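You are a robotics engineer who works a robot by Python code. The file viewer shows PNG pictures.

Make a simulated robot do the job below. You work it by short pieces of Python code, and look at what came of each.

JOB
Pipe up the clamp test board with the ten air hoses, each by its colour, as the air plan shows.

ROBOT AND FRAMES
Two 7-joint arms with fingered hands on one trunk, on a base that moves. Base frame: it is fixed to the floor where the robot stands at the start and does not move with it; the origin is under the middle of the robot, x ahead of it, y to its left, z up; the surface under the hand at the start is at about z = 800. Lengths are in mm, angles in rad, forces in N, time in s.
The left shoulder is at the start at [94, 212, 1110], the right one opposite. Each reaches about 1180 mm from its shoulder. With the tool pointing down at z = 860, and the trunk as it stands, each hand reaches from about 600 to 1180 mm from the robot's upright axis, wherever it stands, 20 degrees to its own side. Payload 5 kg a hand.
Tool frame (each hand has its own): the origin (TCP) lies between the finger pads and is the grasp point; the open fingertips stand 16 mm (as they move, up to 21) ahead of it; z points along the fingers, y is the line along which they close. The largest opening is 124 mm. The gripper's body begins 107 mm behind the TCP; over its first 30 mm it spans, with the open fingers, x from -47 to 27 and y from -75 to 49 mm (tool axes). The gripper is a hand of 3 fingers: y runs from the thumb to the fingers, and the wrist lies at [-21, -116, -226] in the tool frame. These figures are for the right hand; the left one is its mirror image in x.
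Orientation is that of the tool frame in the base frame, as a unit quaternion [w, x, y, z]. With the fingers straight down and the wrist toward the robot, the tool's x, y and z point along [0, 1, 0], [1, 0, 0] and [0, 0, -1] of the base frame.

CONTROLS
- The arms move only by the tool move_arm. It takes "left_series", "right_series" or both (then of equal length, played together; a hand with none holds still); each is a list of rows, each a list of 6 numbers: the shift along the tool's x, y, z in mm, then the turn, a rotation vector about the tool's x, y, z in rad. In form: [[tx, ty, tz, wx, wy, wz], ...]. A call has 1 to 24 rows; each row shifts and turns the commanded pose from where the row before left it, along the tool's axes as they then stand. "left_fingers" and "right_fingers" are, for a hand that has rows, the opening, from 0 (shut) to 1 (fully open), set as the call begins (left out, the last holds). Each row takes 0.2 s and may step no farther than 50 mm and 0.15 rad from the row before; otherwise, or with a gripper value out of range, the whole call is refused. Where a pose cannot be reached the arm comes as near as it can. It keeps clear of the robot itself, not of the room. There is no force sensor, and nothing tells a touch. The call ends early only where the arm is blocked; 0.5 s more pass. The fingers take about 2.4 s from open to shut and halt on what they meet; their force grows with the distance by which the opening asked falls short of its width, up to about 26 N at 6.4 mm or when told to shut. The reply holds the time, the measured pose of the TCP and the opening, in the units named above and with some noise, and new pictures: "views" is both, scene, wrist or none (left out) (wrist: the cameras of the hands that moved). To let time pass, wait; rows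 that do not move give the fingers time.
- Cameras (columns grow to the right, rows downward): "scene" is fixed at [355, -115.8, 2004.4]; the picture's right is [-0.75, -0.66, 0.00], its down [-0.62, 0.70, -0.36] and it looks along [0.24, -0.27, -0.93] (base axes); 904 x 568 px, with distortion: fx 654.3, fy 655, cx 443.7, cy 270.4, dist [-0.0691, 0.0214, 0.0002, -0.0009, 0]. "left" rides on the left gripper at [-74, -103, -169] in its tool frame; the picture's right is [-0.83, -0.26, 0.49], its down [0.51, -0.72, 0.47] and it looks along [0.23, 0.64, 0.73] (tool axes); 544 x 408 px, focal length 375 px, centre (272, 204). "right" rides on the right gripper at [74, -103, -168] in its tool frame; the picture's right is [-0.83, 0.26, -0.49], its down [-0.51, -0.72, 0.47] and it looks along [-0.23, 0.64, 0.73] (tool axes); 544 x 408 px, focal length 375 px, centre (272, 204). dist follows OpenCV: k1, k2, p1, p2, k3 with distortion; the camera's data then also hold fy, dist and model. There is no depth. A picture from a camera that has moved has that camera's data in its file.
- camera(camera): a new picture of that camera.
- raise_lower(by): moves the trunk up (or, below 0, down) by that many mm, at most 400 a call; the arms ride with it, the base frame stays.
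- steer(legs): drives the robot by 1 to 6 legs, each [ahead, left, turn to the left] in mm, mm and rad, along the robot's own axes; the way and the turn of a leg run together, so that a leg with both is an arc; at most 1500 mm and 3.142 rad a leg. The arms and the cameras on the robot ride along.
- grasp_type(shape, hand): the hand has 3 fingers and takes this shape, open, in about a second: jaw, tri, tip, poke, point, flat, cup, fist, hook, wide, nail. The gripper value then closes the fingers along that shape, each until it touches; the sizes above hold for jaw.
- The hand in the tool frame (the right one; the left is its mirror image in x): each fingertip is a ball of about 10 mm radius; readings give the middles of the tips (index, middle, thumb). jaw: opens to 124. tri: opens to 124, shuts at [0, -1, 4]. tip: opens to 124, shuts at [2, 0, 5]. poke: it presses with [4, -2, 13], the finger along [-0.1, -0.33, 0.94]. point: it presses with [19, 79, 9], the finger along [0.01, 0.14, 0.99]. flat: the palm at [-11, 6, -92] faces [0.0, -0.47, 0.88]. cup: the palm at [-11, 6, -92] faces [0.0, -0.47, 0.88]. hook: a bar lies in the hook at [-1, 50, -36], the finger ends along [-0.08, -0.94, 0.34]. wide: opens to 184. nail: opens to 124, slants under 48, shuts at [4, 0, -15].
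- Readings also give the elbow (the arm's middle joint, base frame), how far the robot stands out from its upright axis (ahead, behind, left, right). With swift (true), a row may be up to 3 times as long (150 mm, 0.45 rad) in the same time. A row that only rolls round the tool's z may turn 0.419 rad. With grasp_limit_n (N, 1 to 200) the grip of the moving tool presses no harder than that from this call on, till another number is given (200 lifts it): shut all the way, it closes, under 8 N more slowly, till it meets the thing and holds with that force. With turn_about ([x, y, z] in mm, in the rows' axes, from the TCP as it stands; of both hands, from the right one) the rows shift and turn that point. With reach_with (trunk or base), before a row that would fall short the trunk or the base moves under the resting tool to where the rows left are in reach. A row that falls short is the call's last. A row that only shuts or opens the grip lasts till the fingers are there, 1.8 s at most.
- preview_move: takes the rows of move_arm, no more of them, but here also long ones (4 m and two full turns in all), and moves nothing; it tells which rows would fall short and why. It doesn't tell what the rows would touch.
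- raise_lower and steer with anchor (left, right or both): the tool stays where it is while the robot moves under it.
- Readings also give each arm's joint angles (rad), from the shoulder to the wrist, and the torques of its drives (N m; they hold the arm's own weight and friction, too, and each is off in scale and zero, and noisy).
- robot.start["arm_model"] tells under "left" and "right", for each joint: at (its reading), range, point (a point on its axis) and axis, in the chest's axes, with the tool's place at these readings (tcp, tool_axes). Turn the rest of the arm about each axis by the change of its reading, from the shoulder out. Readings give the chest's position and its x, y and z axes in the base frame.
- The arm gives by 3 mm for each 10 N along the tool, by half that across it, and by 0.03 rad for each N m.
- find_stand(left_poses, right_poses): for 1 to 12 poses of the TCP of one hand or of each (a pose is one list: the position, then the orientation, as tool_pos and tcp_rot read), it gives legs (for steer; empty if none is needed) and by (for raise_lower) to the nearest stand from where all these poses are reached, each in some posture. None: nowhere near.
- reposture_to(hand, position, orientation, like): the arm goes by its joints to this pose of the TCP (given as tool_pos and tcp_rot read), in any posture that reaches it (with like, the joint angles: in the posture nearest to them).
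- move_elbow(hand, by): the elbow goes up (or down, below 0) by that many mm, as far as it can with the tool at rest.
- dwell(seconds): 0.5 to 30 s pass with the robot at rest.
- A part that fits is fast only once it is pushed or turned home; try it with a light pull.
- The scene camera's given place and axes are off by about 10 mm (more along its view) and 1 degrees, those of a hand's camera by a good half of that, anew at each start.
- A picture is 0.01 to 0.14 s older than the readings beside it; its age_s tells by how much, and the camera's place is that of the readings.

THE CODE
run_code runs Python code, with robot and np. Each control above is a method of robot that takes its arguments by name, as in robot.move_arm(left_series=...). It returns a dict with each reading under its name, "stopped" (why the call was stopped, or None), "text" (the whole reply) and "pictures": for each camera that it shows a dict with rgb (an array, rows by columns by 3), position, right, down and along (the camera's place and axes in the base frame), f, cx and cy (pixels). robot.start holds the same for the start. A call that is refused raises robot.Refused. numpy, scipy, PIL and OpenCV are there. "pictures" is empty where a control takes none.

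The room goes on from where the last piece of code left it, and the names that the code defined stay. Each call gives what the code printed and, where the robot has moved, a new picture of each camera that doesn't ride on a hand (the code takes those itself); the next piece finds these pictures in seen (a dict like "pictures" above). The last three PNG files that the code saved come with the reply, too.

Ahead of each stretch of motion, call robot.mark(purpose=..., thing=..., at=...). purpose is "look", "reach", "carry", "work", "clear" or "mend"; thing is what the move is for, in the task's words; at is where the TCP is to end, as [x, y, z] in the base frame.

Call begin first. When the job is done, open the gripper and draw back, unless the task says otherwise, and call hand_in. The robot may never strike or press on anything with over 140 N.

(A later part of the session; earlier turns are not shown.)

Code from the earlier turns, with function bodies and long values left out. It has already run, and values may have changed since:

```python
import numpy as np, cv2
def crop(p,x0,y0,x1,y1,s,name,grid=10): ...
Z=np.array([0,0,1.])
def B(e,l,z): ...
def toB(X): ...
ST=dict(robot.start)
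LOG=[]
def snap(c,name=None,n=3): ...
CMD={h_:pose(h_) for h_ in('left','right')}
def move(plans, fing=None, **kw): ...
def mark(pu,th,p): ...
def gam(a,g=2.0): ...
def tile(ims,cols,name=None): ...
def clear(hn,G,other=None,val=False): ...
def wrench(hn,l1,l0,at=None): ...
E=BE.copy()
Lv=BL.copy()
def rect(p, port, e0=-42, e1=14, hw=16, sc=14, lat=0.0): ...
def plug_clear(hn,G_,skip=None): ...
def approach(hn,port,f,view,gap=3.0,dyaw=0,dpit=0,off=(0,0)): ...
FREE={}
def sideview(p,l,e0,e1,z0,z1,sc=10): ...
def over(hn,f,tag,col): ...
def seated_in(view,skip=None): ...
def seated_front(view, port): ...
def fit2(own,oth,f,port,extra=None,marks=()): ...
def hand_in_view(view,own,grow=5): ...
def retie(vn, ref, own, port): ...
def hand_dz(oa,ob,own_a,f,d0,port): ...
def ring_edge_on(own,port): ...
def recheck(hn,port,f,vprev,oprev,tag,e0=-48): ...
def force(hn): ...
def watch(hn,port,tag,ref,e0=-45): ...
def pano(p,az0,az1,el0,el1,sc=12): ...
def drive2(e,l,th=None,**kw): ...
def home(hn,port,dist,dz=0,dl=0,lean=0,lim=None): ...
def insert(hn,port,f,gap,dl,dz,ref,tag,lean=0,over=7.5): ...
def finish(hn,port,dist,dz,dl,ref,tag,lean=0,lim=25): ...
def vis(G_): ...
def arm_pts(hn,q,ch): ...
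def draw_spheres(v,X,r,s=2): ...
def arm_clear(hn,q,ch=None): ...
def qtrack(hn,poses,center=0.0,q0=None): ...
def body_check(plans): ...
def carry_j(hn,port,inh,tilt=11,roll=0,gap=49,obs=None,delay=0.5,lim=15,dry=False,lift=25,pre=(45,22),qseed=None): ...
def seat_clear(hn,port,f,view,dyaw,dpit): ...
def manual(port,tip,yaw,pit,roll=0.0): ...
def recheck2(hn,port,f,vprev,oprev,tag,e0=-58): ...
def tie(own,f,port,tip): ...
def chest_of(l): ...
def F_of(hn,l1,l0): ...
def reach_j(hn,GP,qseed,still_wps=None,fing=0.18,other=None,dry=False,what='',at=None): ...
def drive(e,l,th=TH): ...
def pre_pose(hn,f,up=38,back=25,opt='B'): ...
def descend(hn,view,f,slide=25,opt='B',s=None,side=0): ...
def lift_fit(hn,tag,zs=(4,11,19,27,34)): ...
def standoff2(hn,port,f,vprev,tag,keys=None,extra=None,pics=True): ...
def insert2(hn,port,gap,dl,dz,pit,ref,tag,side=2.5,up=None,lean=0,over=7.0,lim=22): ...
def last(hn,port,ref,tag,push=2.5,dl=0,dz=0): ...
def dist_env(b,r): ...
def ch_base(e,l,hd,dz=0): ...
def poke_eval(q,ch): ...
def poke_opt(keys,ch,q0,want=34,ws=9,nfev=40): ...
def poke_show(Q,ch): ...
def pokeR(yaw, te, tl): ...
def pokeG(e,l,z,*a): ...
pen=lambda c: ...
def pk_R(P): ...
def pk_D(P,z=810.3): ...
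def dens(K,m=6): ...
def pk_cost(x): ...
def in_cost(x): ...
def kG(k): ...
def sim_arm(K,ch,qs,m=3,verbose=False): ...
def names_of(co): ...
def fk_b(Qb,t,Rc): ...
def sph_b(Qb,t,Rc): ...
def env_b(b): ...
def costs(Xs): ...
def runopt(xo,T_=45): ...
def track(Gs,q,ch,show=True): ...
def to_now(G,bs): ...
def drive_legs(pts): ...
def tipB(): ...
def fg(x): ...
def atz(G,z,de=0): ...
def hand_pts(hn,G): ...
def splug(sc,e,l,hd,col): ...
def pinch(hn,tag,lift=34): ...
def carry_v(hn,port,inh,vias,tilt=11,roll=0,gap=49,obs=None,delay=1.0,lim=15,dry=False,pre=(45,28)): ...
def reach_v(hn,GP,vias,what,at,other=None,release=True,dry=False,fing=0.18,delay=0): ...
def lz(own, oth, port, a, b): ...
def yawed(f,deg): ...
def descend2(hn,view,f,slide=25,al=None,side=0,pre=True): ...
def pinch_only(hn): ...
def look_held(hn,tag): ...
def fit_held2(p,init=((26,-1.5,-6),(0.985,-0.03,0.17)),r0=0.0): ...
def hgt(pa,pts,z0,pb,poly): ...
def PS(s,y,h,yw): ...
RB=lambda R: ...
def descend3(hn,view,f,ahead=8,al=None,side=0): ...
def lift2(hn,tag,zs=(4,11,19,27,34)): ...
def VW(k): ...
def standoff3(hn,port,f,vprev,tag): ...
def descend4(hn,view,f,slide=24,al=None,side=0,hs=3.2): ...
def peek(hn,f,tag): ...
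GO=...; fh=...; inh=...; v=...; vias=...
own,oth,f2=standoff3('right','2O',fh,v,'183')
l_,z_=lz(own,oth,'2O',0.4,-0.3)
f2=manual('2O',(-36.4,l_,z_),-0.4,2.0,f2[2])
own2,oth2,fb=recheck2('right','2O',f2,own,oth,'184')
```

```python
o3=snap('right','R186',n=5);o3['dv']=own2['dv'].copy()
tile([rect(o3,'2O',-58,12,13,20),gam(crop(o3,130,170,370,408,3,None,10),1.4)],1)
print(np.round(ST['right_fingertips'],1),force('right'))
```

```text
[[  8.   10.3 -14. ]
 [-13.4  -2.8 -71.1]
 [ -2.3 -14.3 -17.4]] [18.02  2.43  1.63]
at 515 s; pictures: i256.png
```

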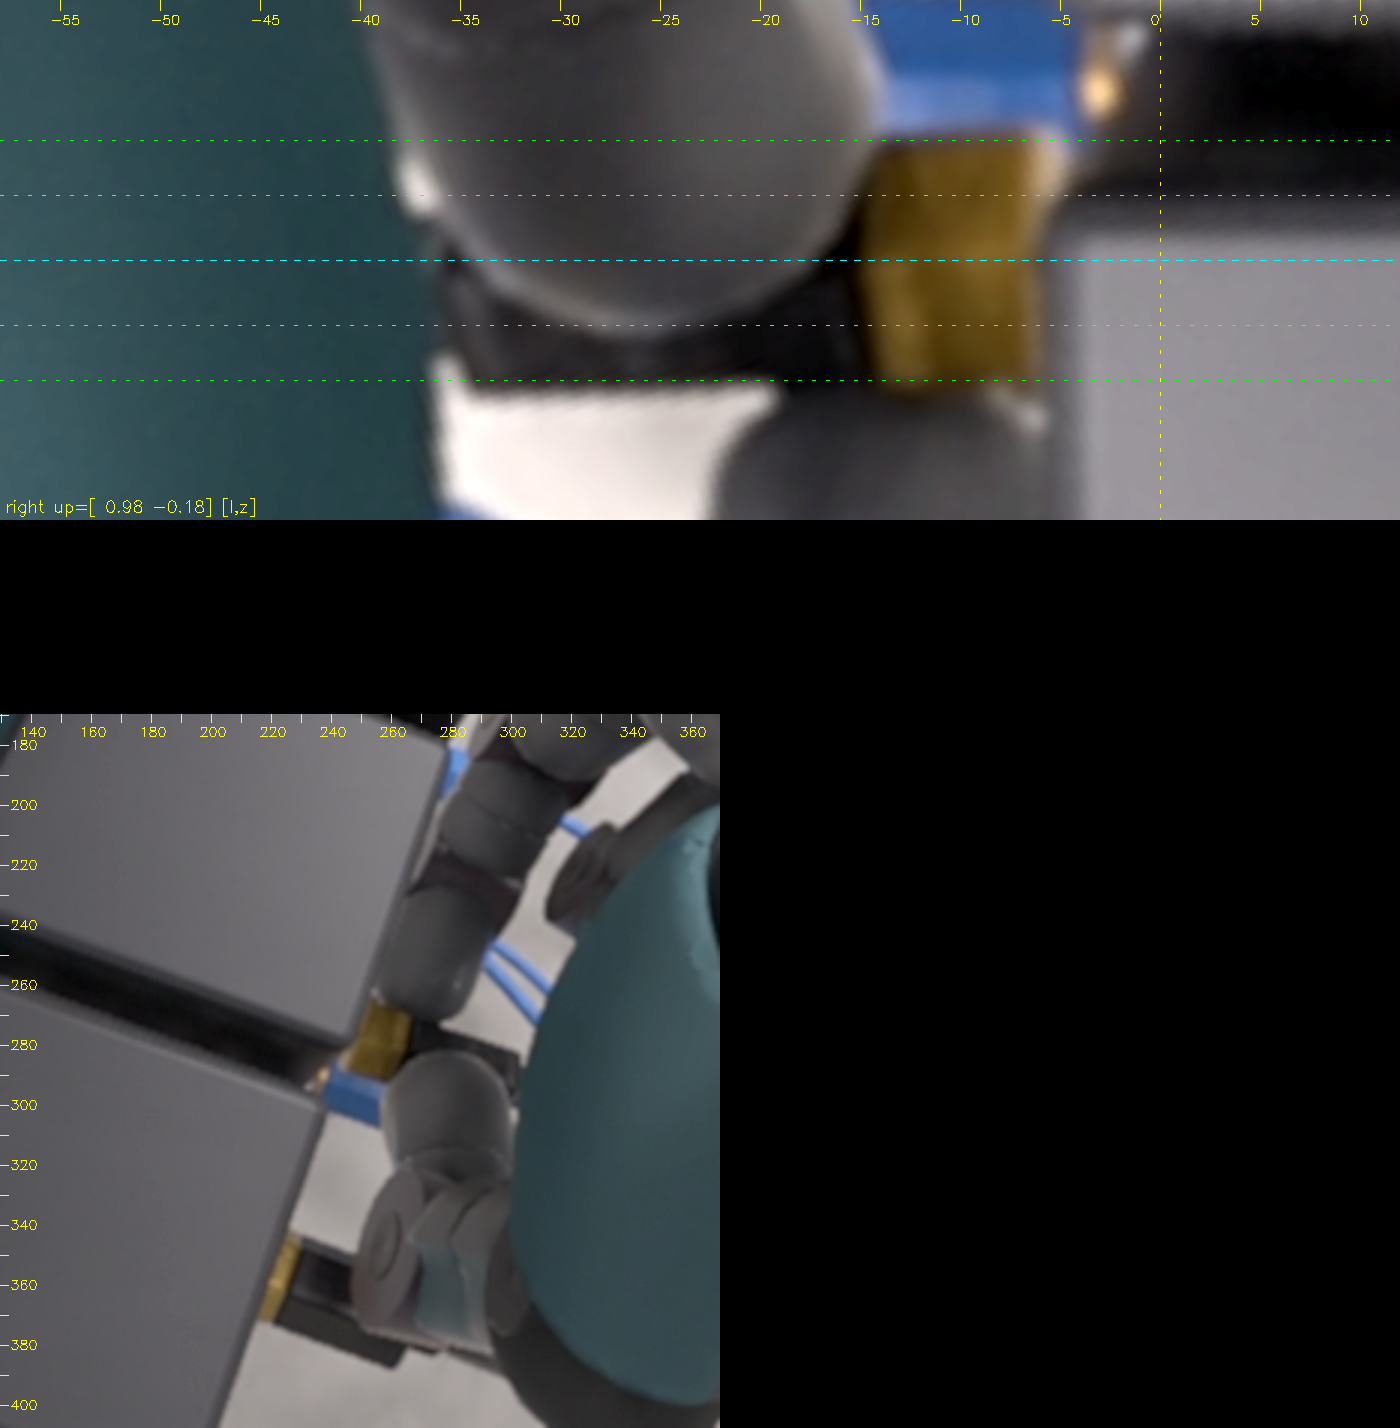

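```python
hn='right';p,R=CMD[hn];mark('mend','black hose plug into VALVE 2 OPEN',p-E*5)
move({hn:[(p-E*4,R),(p-E*7.5+Lv*.5,R)]});wrench(hn,LOG[-1],FREE[hn])
move({hn:[(p-E*8.5+Lv*.5,R),(p-E*10+Lv*.5,R),(p-E*11.5+Lv*.5,R),(p-E*12.5+Lv*.5,R)]},{hn:0},grasp_limit_n=3);wrench(hn,LOG[-1],FREE[hn])
o3=snap('right','R187',n=5);o3['dv']=own2['dv'].copy()
tile([rect(o3,'2O',-58,12,13,20),watch(hn,'2O','187',oth2,e0=-50)],1)
```

```text
right t 515.2 B [ 769.7 -220.2  924.1] open 2.5 tips [8.3, 11.2, -12.7] [-1.3, -13.7, -17.1] q [2.175, 0.901, -2.018, 1.557, -1.848, 1.332, -0.724] elb [ 332. -388. 1298.]
   err [ 1.9 -2.3  0. ] [ 3. -5. -4.]
hand pushes with [-0.5  5.5  1.8] res [-0.3 -0.1 -0.2  2.   0.4  0.5  2.9] | full [5.9 3.6 1.4] [0.44 1.4  0.09]
right t 516.4 B [ 765.1 -219.7  925.6] open 4.0 tips [5.9, 11.0, -14.0] [1.6, -16.1, -15.7] q [2.176, 0.908, -2.016, 1.571, -1.852, 1.333, -0.721] elb [ 331. -389. 1300.]
   err [ 2.2 -1.8  1.5] [ 3. -7. -4.]
hand pushes with [-3.   0.5 -1.6] res [ 0.3  0.9 -0.4  1.2 -1.  -0.4 -1.1] | full [ 3.5  1.5 -2.4] [-0.12  1.66 -0.51]
at 516 s; pictures: scene, i257.png
```

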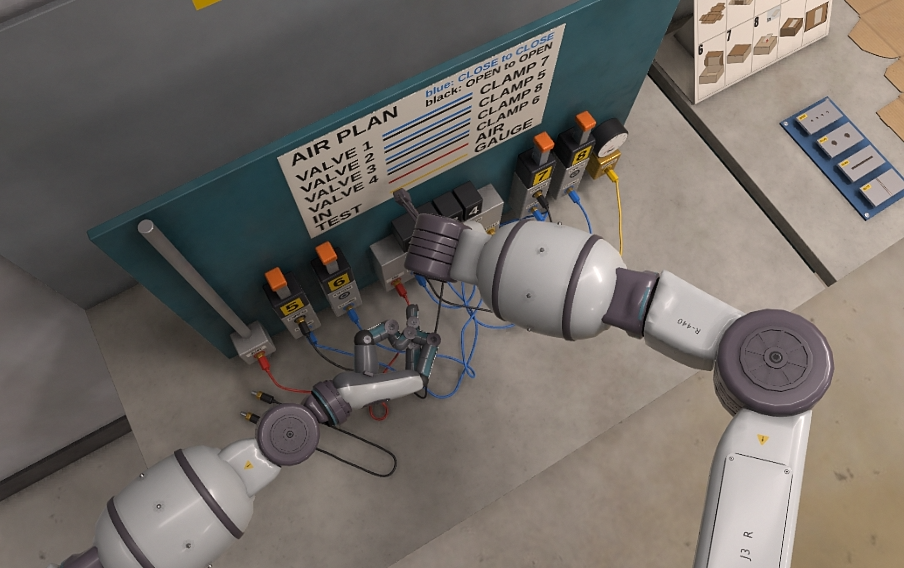

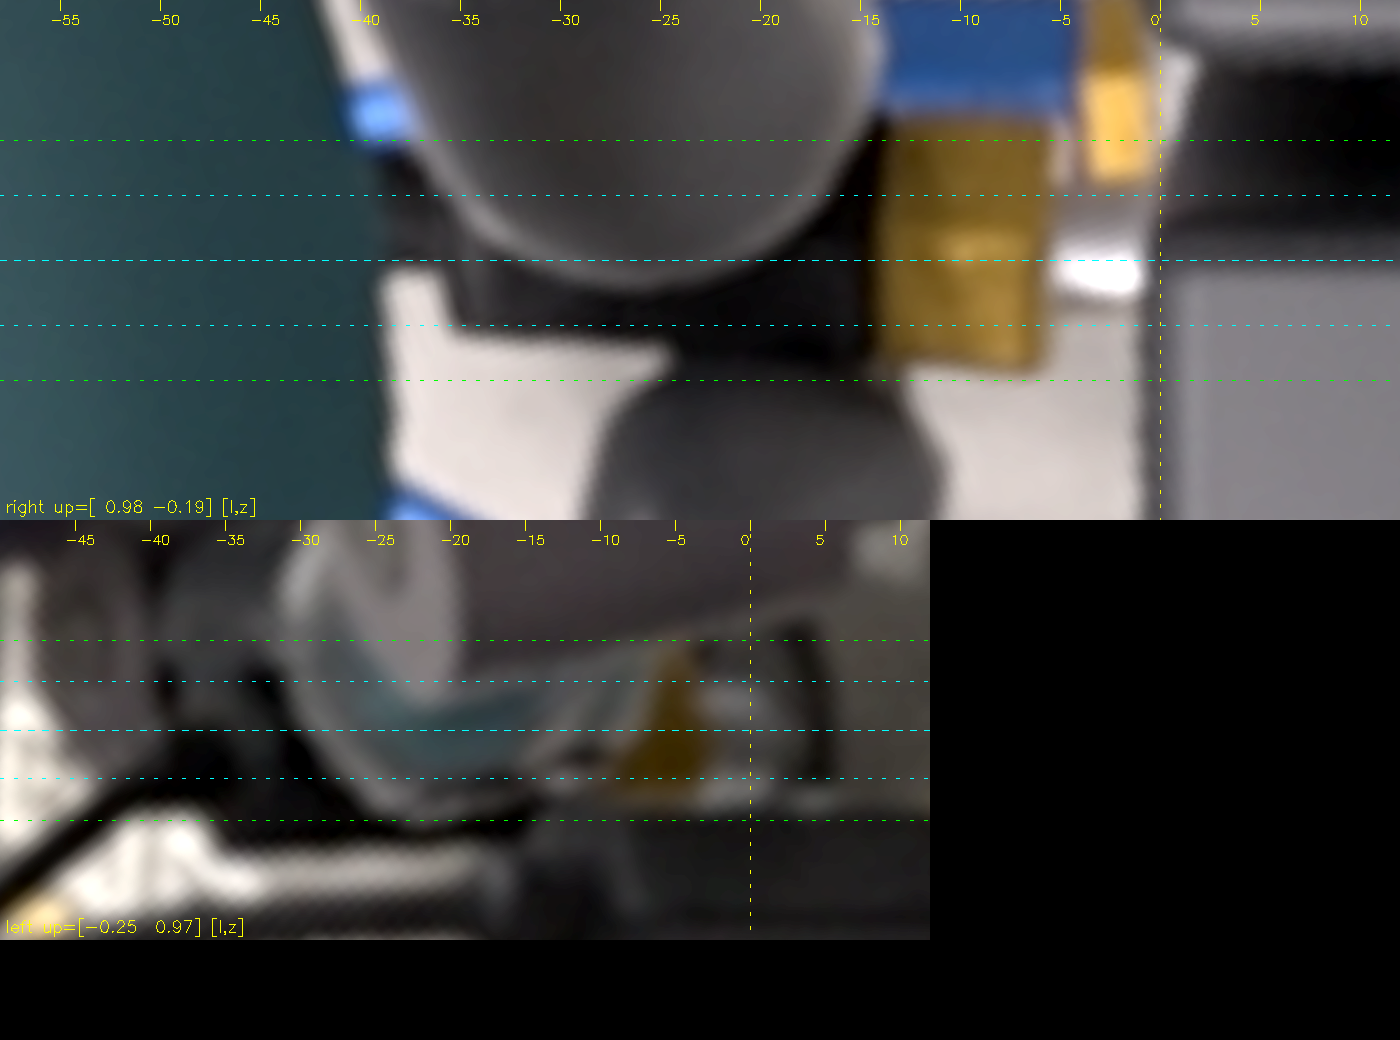

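```python
p,R=CMD[hn]
move({hn:[(p-E*1.5,R),(p-E*2.8,R)]});wrench(hn,LOG[-1],FREE[hn])
p,R=CMD[hn];mark('work','black hose plug into VALVE 2 OPEN',p+E*10)
move({hn:[(p+E*.5,R),(p+E*1.5,R),(p+E*2,R)]},{hn:0},grasp_limit_n=24);wrench(hn,LOG[-1],FREE[hn])
home(hn,'2O',11.5,dz=0.3,dl=0.7,lim=24)
o3=snap('right','R188',n=5);o3['dv']=own2['dv'].copy()
tile([rect(o3,'2O',-58,12,13,20),watch(hn,'2O','188',oth2,e0=-50)],1)
```

```text
right t 517.2 B [ 762.4 -217.8  925.2] open 4.0 tips [6.5, 11.7, -14.8] [2.2, -15.1, -16.0] q [2.189, 0.908, -2.039, 1.58, -1.847, 1.323, -0.714] elb [ 332. -390. 1303.]
   err [2.4 0.1 1.1] [ 3. -7. -4.]
hand pushes with [-4.1  0.4 -2. ] res [-0.2  0.3  0.2  0.1  0.  -0.   0.1] | full [-3.2  0.6 -2.1] [-0.08  0.21 -0.06]
right t 518.1 B [ 760.8 -219.5  924.5] open 3.2 tips [7.4, 10.9, -13.8] [2.0, -13.9, -16.6] q [2.187, 0.906, -2.039, 1.576, -1.845, 1.325, -0.716] elb [ 332. -390. 1303.]
   err [-1.3 -1.6  0.4] [ 5. -2. -5.]
hand pushes with [ 1.7  2.1 -0.9] res [-0.2 -0.3 -0.   0.5  0.4  0.3  1.4] | full [ 2.4  0.9 -0.8] [0.25 0.1  0.19]
right t 519.4 B [ 767.9 -221.2  925.4] open 2.3 tips [7.1, 12.3, -13.1] [-3.1, -12.6, -17.3] q [2.182, 0.894, -2.033, 1.548, -1.836, 1.323, -0.728] elb [ 334. -385. 1300.]
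   err [-5.7 -4.   1. ] [ 5. -4. -7.]
hand pushes with [12.9  4.5 -0.1] res [ 0.1 -0.1 -0.3  0.6  0.6  0.3  1.7] | full [14.8  3.8 -0.2] [0.1  0.34 0.13]
  camera e 800.8
at 519 s; pictures: scene, i258.png
```

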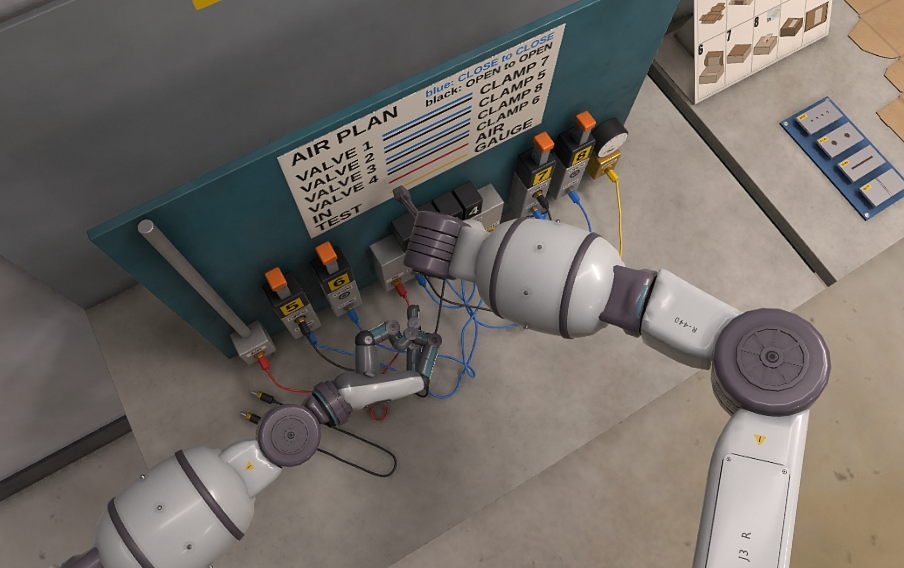

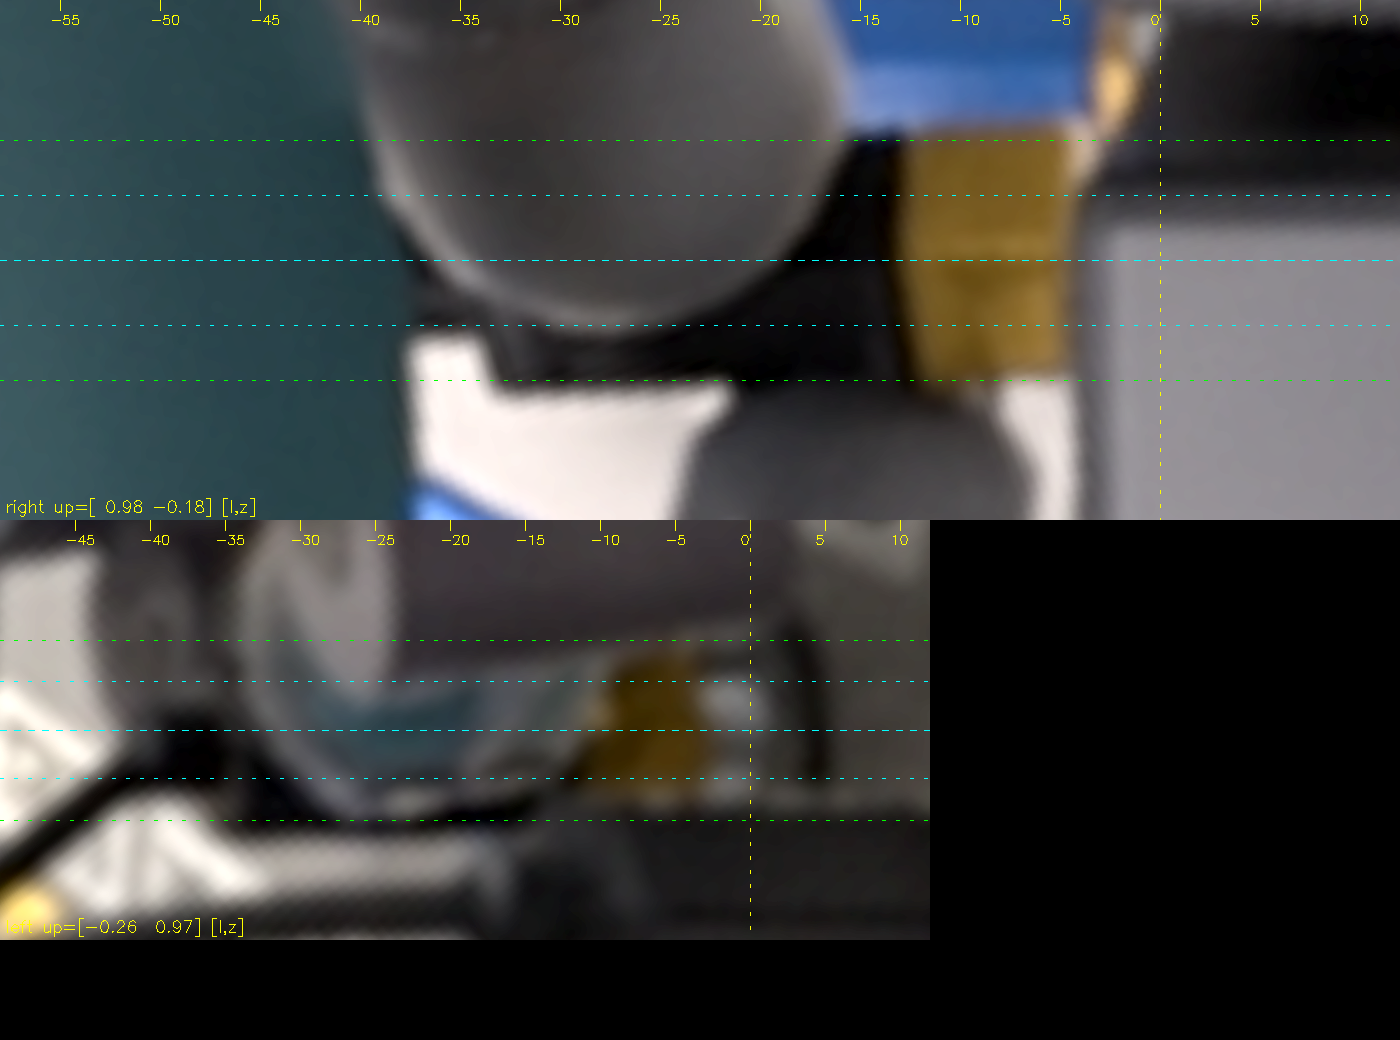

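```python
p,R=CMD[hn]
move({hn:[(p+Lv*1.5,R),(p+Lv*3+E*.7,R),(p+Lv*4+E*2,R),(p+Lv*4.2+E*3.5,R)]},{hn:0},grasp_limit_n=18);wrench(hn,LOG[-1],FREE[hn])
o3=snap('right','R189',n=5);o3['dv']=own2['dv'].copy()
tile([rect(o3,'2O',-58,12,13,20),watch(hn,'2O','189',oth2,e0=-50)],1)
```

```text
right t 520.6 B [ 772.2 -217.9  925.1] open 3.7 tips [8.9, 11.7, -12.5] [-1.6, -13.3, -16.9] q [2.176, 0.883, -2.028, 1.536, -1.831, 1.33, -0.719] elb [ 338. -384. 1301.]
   err [-4.9 -4.9  0.7] [  6.  -0. -19.]
hand pushes with [11.4  9.9 -1.2] res [-0.6 -0.7  0.4  1.   0.5  0.7  2.5] | full [12.6  7.5 -0.9] [0.58 0.18 0.36]
at 521 s; pictures: scene, i259.png
```

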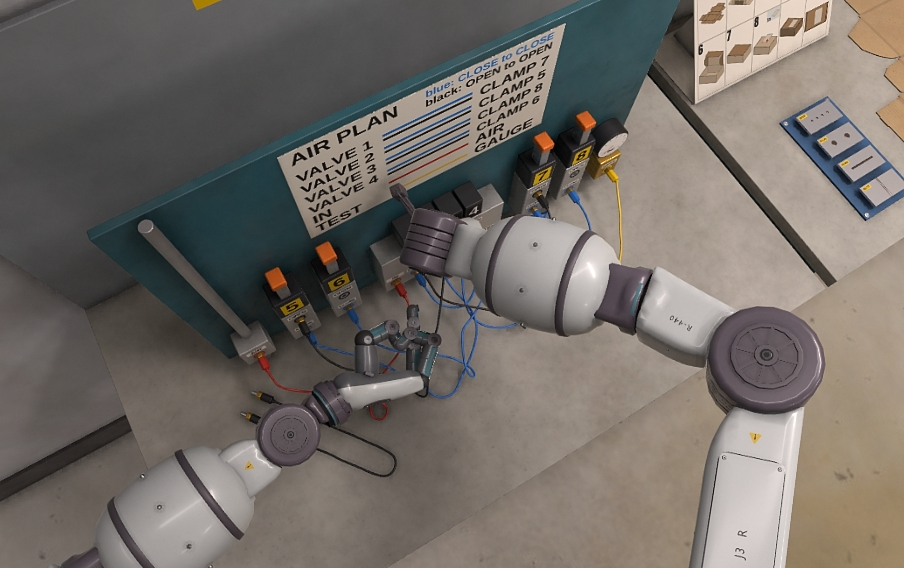

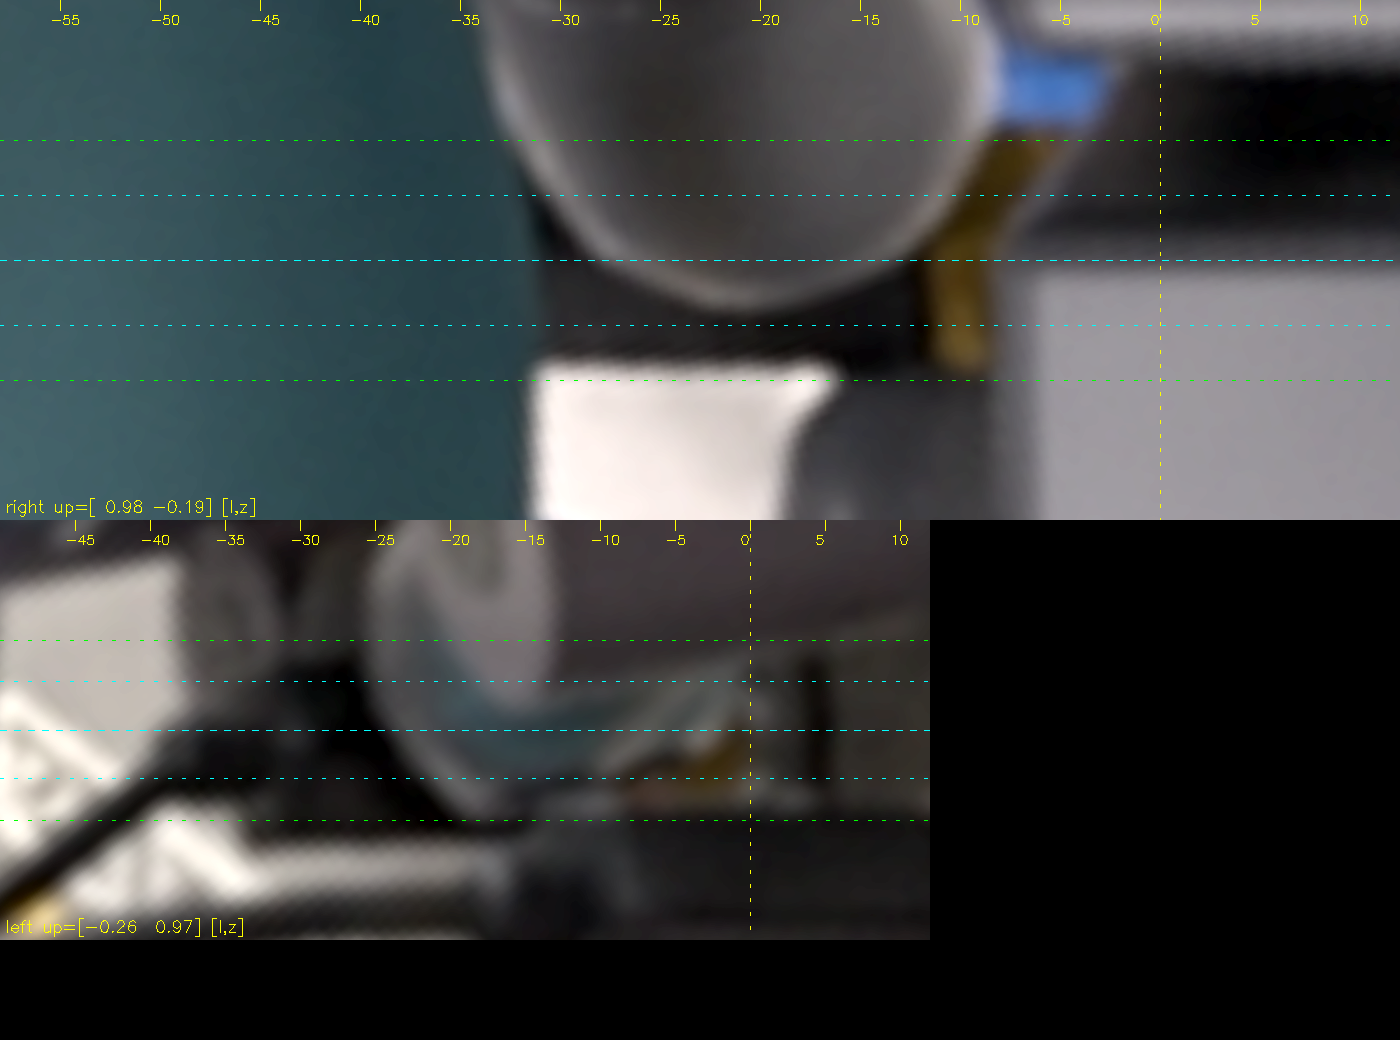

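```python
p,R=CMD[hn];print(toB(p).round(1));mark('mend','black hose plug into VALVE 2 OPEN',p-E*13)
move({hn:[(p-E*3-Lv*2,R),(p-E*5.5-Lv*4,R)]});wrench(hn,LOG[-1],FREE[hn])
tg=B(763.5,-218.8,921.3);print(plug_clear(hn,(tg+E*6,R)),clear(hn,(tg+E*8,R)))
p1=CMD[hn][0]
move({hn:[(p1,R),(p1,R),(p1*.7+tg*.3+Z*.9,R),(p1*.25+tg*.75+Z*1.2,R),(tg,R)]},{hn:0.13});FREE[hn]=LOG[-1]
o3=snap('right','R190',n=5);o3['dv']=own2['dv'].copy()
tile([rect(o3,'2O',-58,12,13,20),watch(hn,'2O','190',oth2,e0=-50)],1)
```

```text
[ 777.1 -213.   924.4]
right t 521.5 B [ 772.3 -217.8  925.4] open 3.7 tips [7.9, 12.1, -13.3] [1.3, -14.5, -16.7] q [2.178, 0.892, -2.028, 1.545, -1.84, 1.323, -0.728] elb [ 339. -386. 1303.]
   err [ 0.7 -0.7  1. ] [ 4. -9. -6.]
hand pushes with [-3.2  4.5 -0. ] res [-0.2  0.8  0.   1.7  0.2  0.1  1.7] | full [ 4.4  4.3 -1. ] [-0.03  1.73 -0.21]
(np.float64(5.4), '1O', 11) board 5.8(#10,box1) table 122(#0)
right t 523.7 B [ 762.7 -219.   921.4] open 17.1 tips [5.1, 19.4, -14.8] [2.8, -19.1, -17.3] q [2.178, 0.908, -2.032, 1.574, -1.852, 1.323, -0.717] elb [ 332. -387. 1297.]
   err [-0.8 -0.2  0.1] [ 1. -7. -2.]
at 524 s; pictures: scene, i260.png
```

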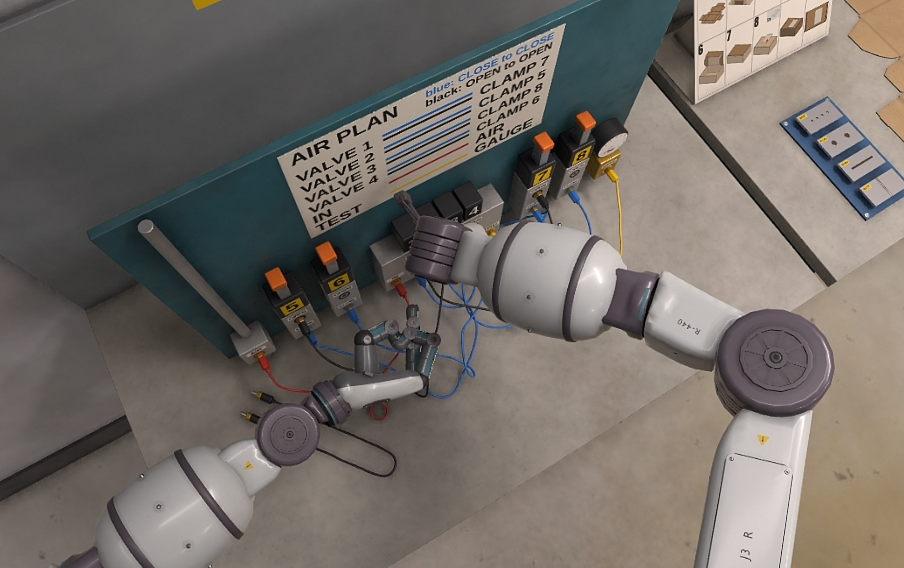

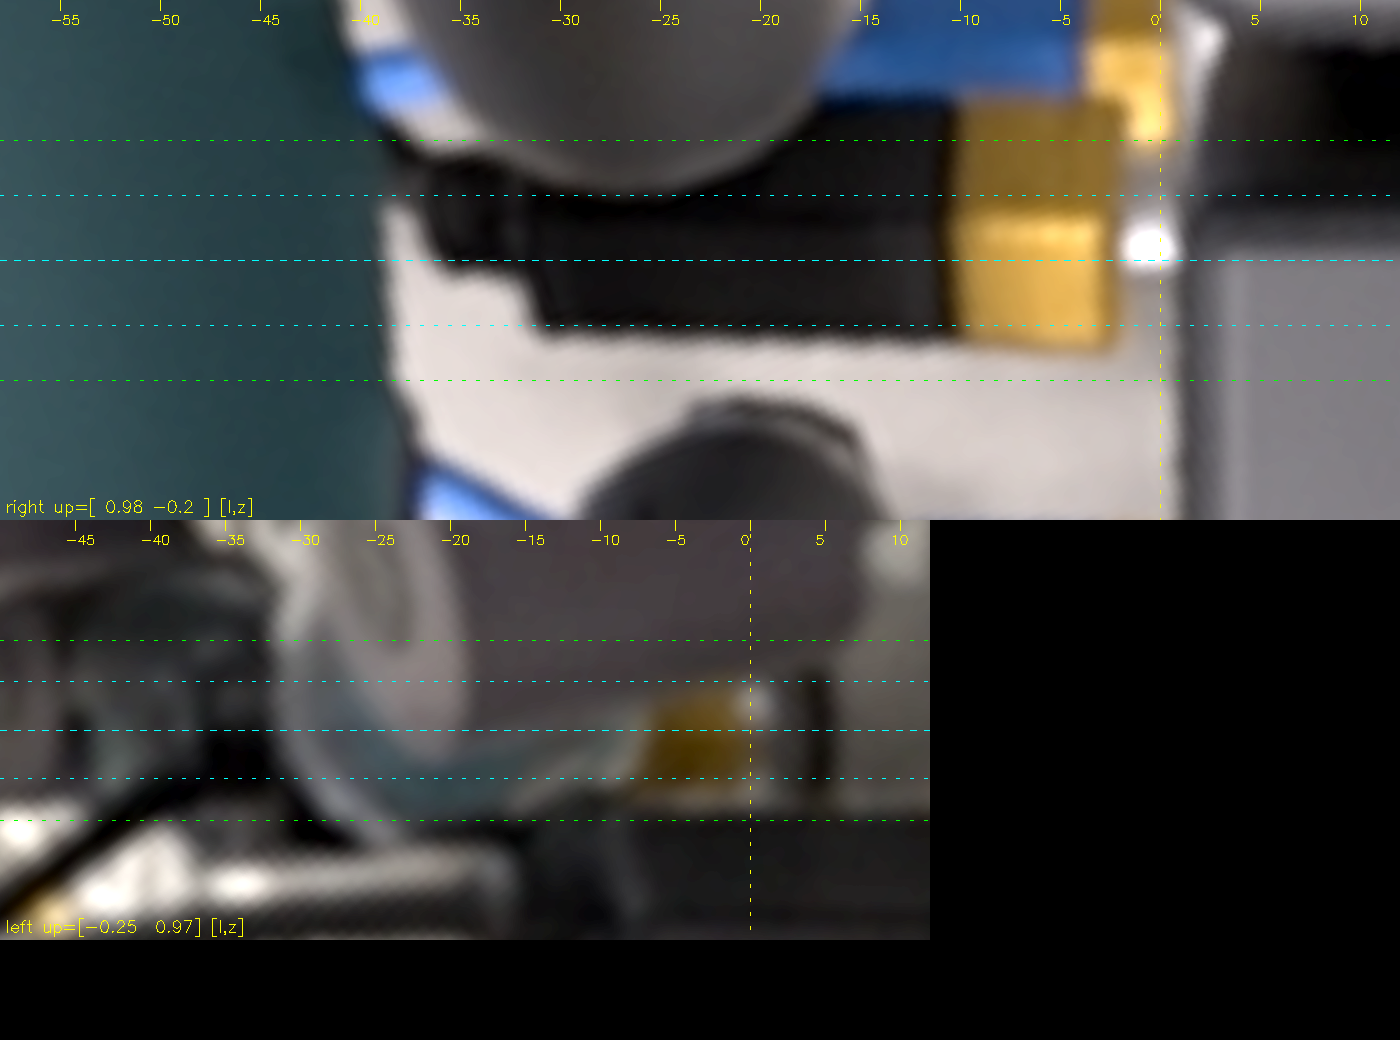

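```python
p,R=CMD[hn];mark('work','black hose plug into VALVE 2 OPEN',p+E*6)
move({hn:[(p,R)]*3},{hn:0},grasp_limit_n=20);wrench(hn,LOG[-1],FREE[hn])
home(hn,'2O',11.5,dz=0.3,dl=1.2,lim=20)
o3=snap('right','R191',n=5);o3['dv']=own2['dv'].copy()
tile([rect(o3,'2O',-58,12,13,20),watch(hn,'2O','191',oth2,e0=-50)],1)
```

```text
right t 525.1 B [ 763.6 -218.3  923.9] open 9.0 tips [6.1, 13.3, -15.8] [2.9, -15.5, -16.8] q [2.178, 0.906, -2.032, 1.573, -1.85, 1.325, -0.717] elb [ 332. -391. 1302.]
   err [0.1 0.5 2.6] [ 3. -7. -2.]
hand pushes with [-0.4 -0.3  0.6] res [ 0.7 -0.3 -0.6 -1.3 -0.3 -0.4 -2. ] | full [-5.   0.8  1. ] [-0.22 -1.   -0.03]
right t 526.2 B [ 772.5 -218.3  923. ] open 9.0 tips [6.1, 13.3, -15.8] [1.9, -14.4, -17.4] q [2.171, 0.888, -2.025, 1.538, -1.841, 1.321, -0.735] elb [ 336. -384. 1299.]
   err [-2.5 -0.7  1.4] [ 5. -5. -1.]
hand pushes with [ 6.4  1.3 -3.2] res [ 0.5 -0.3 -0.5 -0.7 -0.6 -0.3 -1.7] | full [ 3.7  1.8 -2.9] [-0.01 -0.53 -0.06]
  camera e 805.0
at 526 s; pictures: scene, i261.png
```

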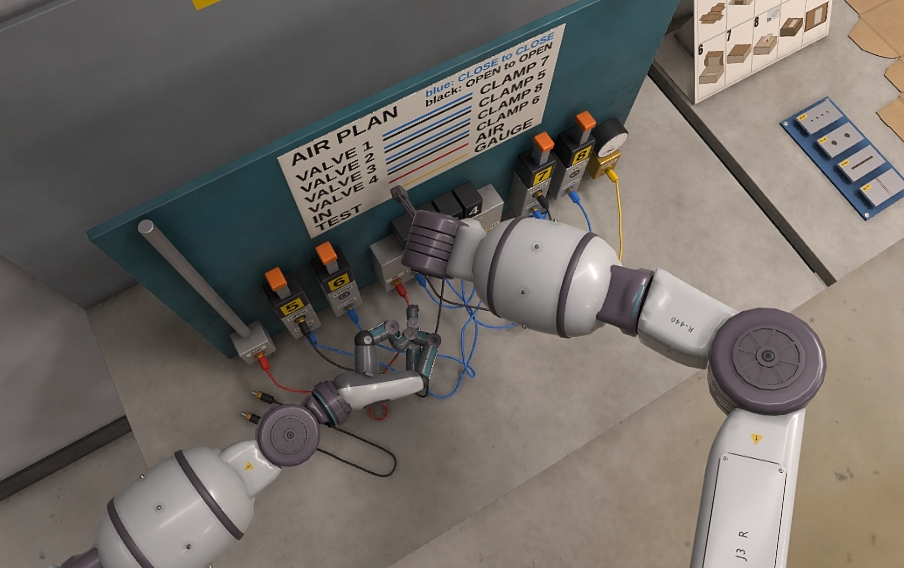

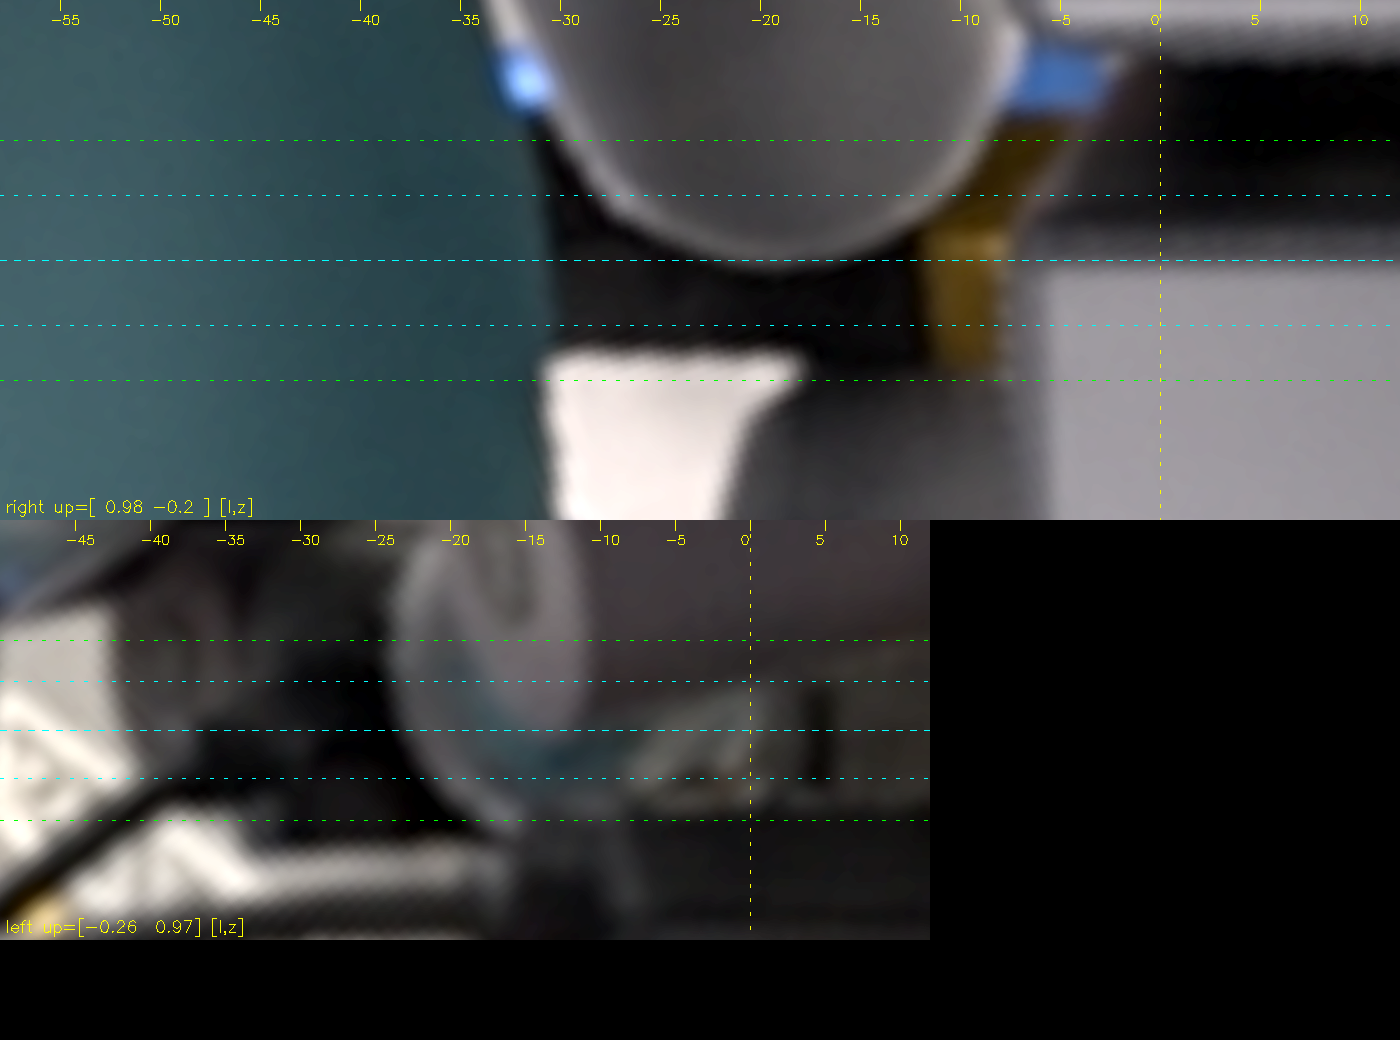

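```python
p,R=CMD[hn];tg=B(742.5,-219.3,923.2);mark('mend','black hose plug into VALVE 2 OPEN',tg)
p1=p-E*3.5+Z*1
move({hn:[(p1,R),(p1,R),(p1*.75+tg*.25+Z*.5,R),(p1*.35+tg*.65+Z*.5,R),(tg,R)]},{hn:0.12})
move({hn:[(tg,R)]*3},{hn:0},grasp_limit_n=18);FREE[hn]=LOG[-1]
o3=snap('right','R192',n=5);o3['dv']=own2['dv'].copy()
tile([rect(o3,'2O',-68,12,16,18),watch(hn,'2O','192',oth2,e0=-62)],1)
```

```text
right t 527.7 B [ 741.2 -220.3  924. ] open 14.3 tips [4.9, 18.0, -14.1] [3.2, -18.2, -16.2] q [2.183, 0.949, -2.026, 1.642, -1.873, 1.34, -0.689] elb [ 318. -406. 1302.]
   err [-1.3 -1.   0.8] [ 3. -7. -2.]
right t 529.4 B [ 741.3 -220.2  923.9] open 0.1 tips [6.1, 8.0, -13.3] [1.4, -7.6, -16.3] q [2.183, 0.948, -2.026, 1.642, -1.871, 1.342, -0.691] elb [ 318. -406. 1302.]
   err [-1.2 -0.9  0.7] [ 2. -6.  0.]
at 529 s; pictures: scene, i262.png
```

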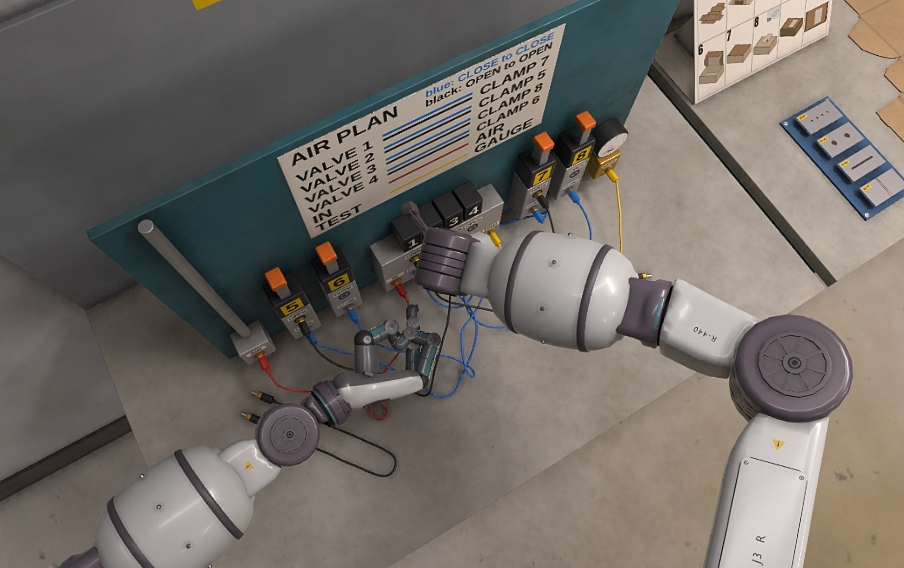

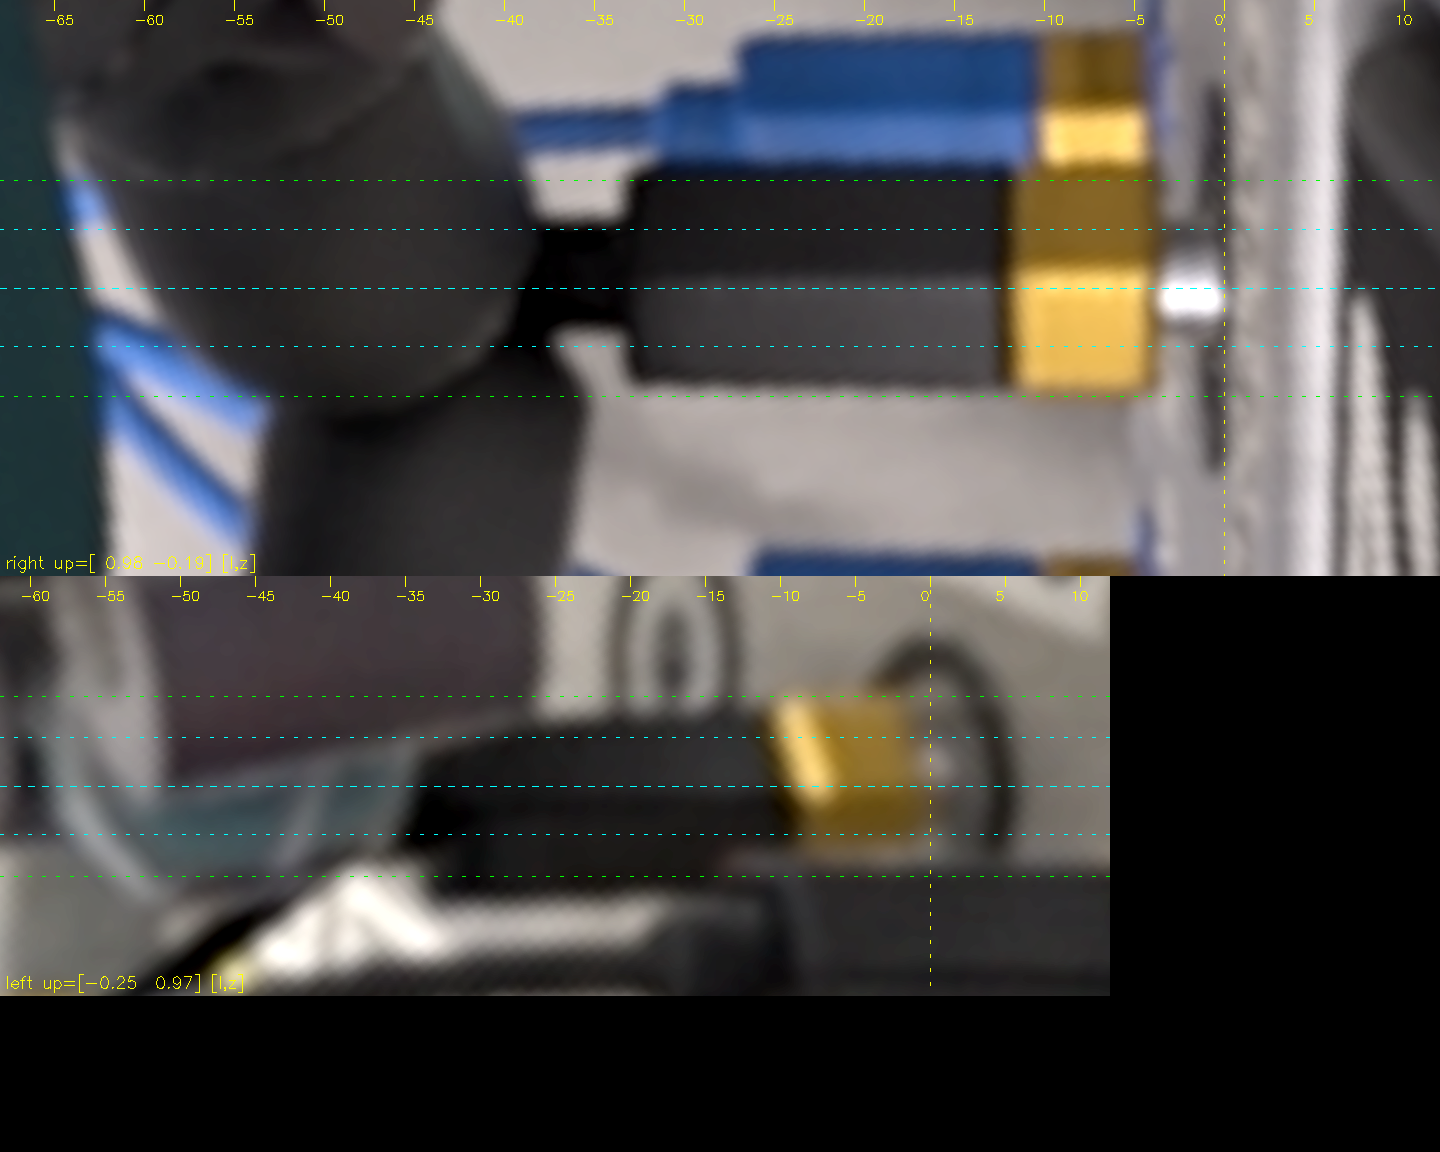

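```python
p,R=CMD[hn];mark('work','black hose plug into VALVE 2 OPEN',p+E*8)
move({hn:[(p+E*2.5-Z*.8,R),(p+E*5.5-Z*1.2+Lv*.4,R),(p+E*8.5-Z*1.2+Lv*.7,R),(p+E*11-Z*1.2+Lv*.7,R)]});wrench(hn,LOG[-1],FREE[hn])
o3=snap('right','R193',n=5);o3['dv']=own2['dv'].copy()
tile([rect(o3,'2O',-68,12,16,18),watch(hn,'2O','193',oth2,e0=-62)],1)
```

```text
right t 530.5 B [ 748.9 -221.4  923.1] open 0.1 tips [5.6, 6.2, -13.9] [0.1, -7.5, -16.0] q [2.197, 0.929, -2.047, 1.614, -1.855, 1.328, -0.7] elb [ 324. -397. 1304.]
   err [-4.6 -2.8  1.1] [ 2. -6.  0.]
hand pushes with [13.   2.2  2.9] res [ 0.1  0.3 -0.1  0.2  0.4 -0.   0.7] | full [14.4  2.6  2.5] [-0.18  0.26 -0.03]
at 531 s; pictures: scene, i263.png
```

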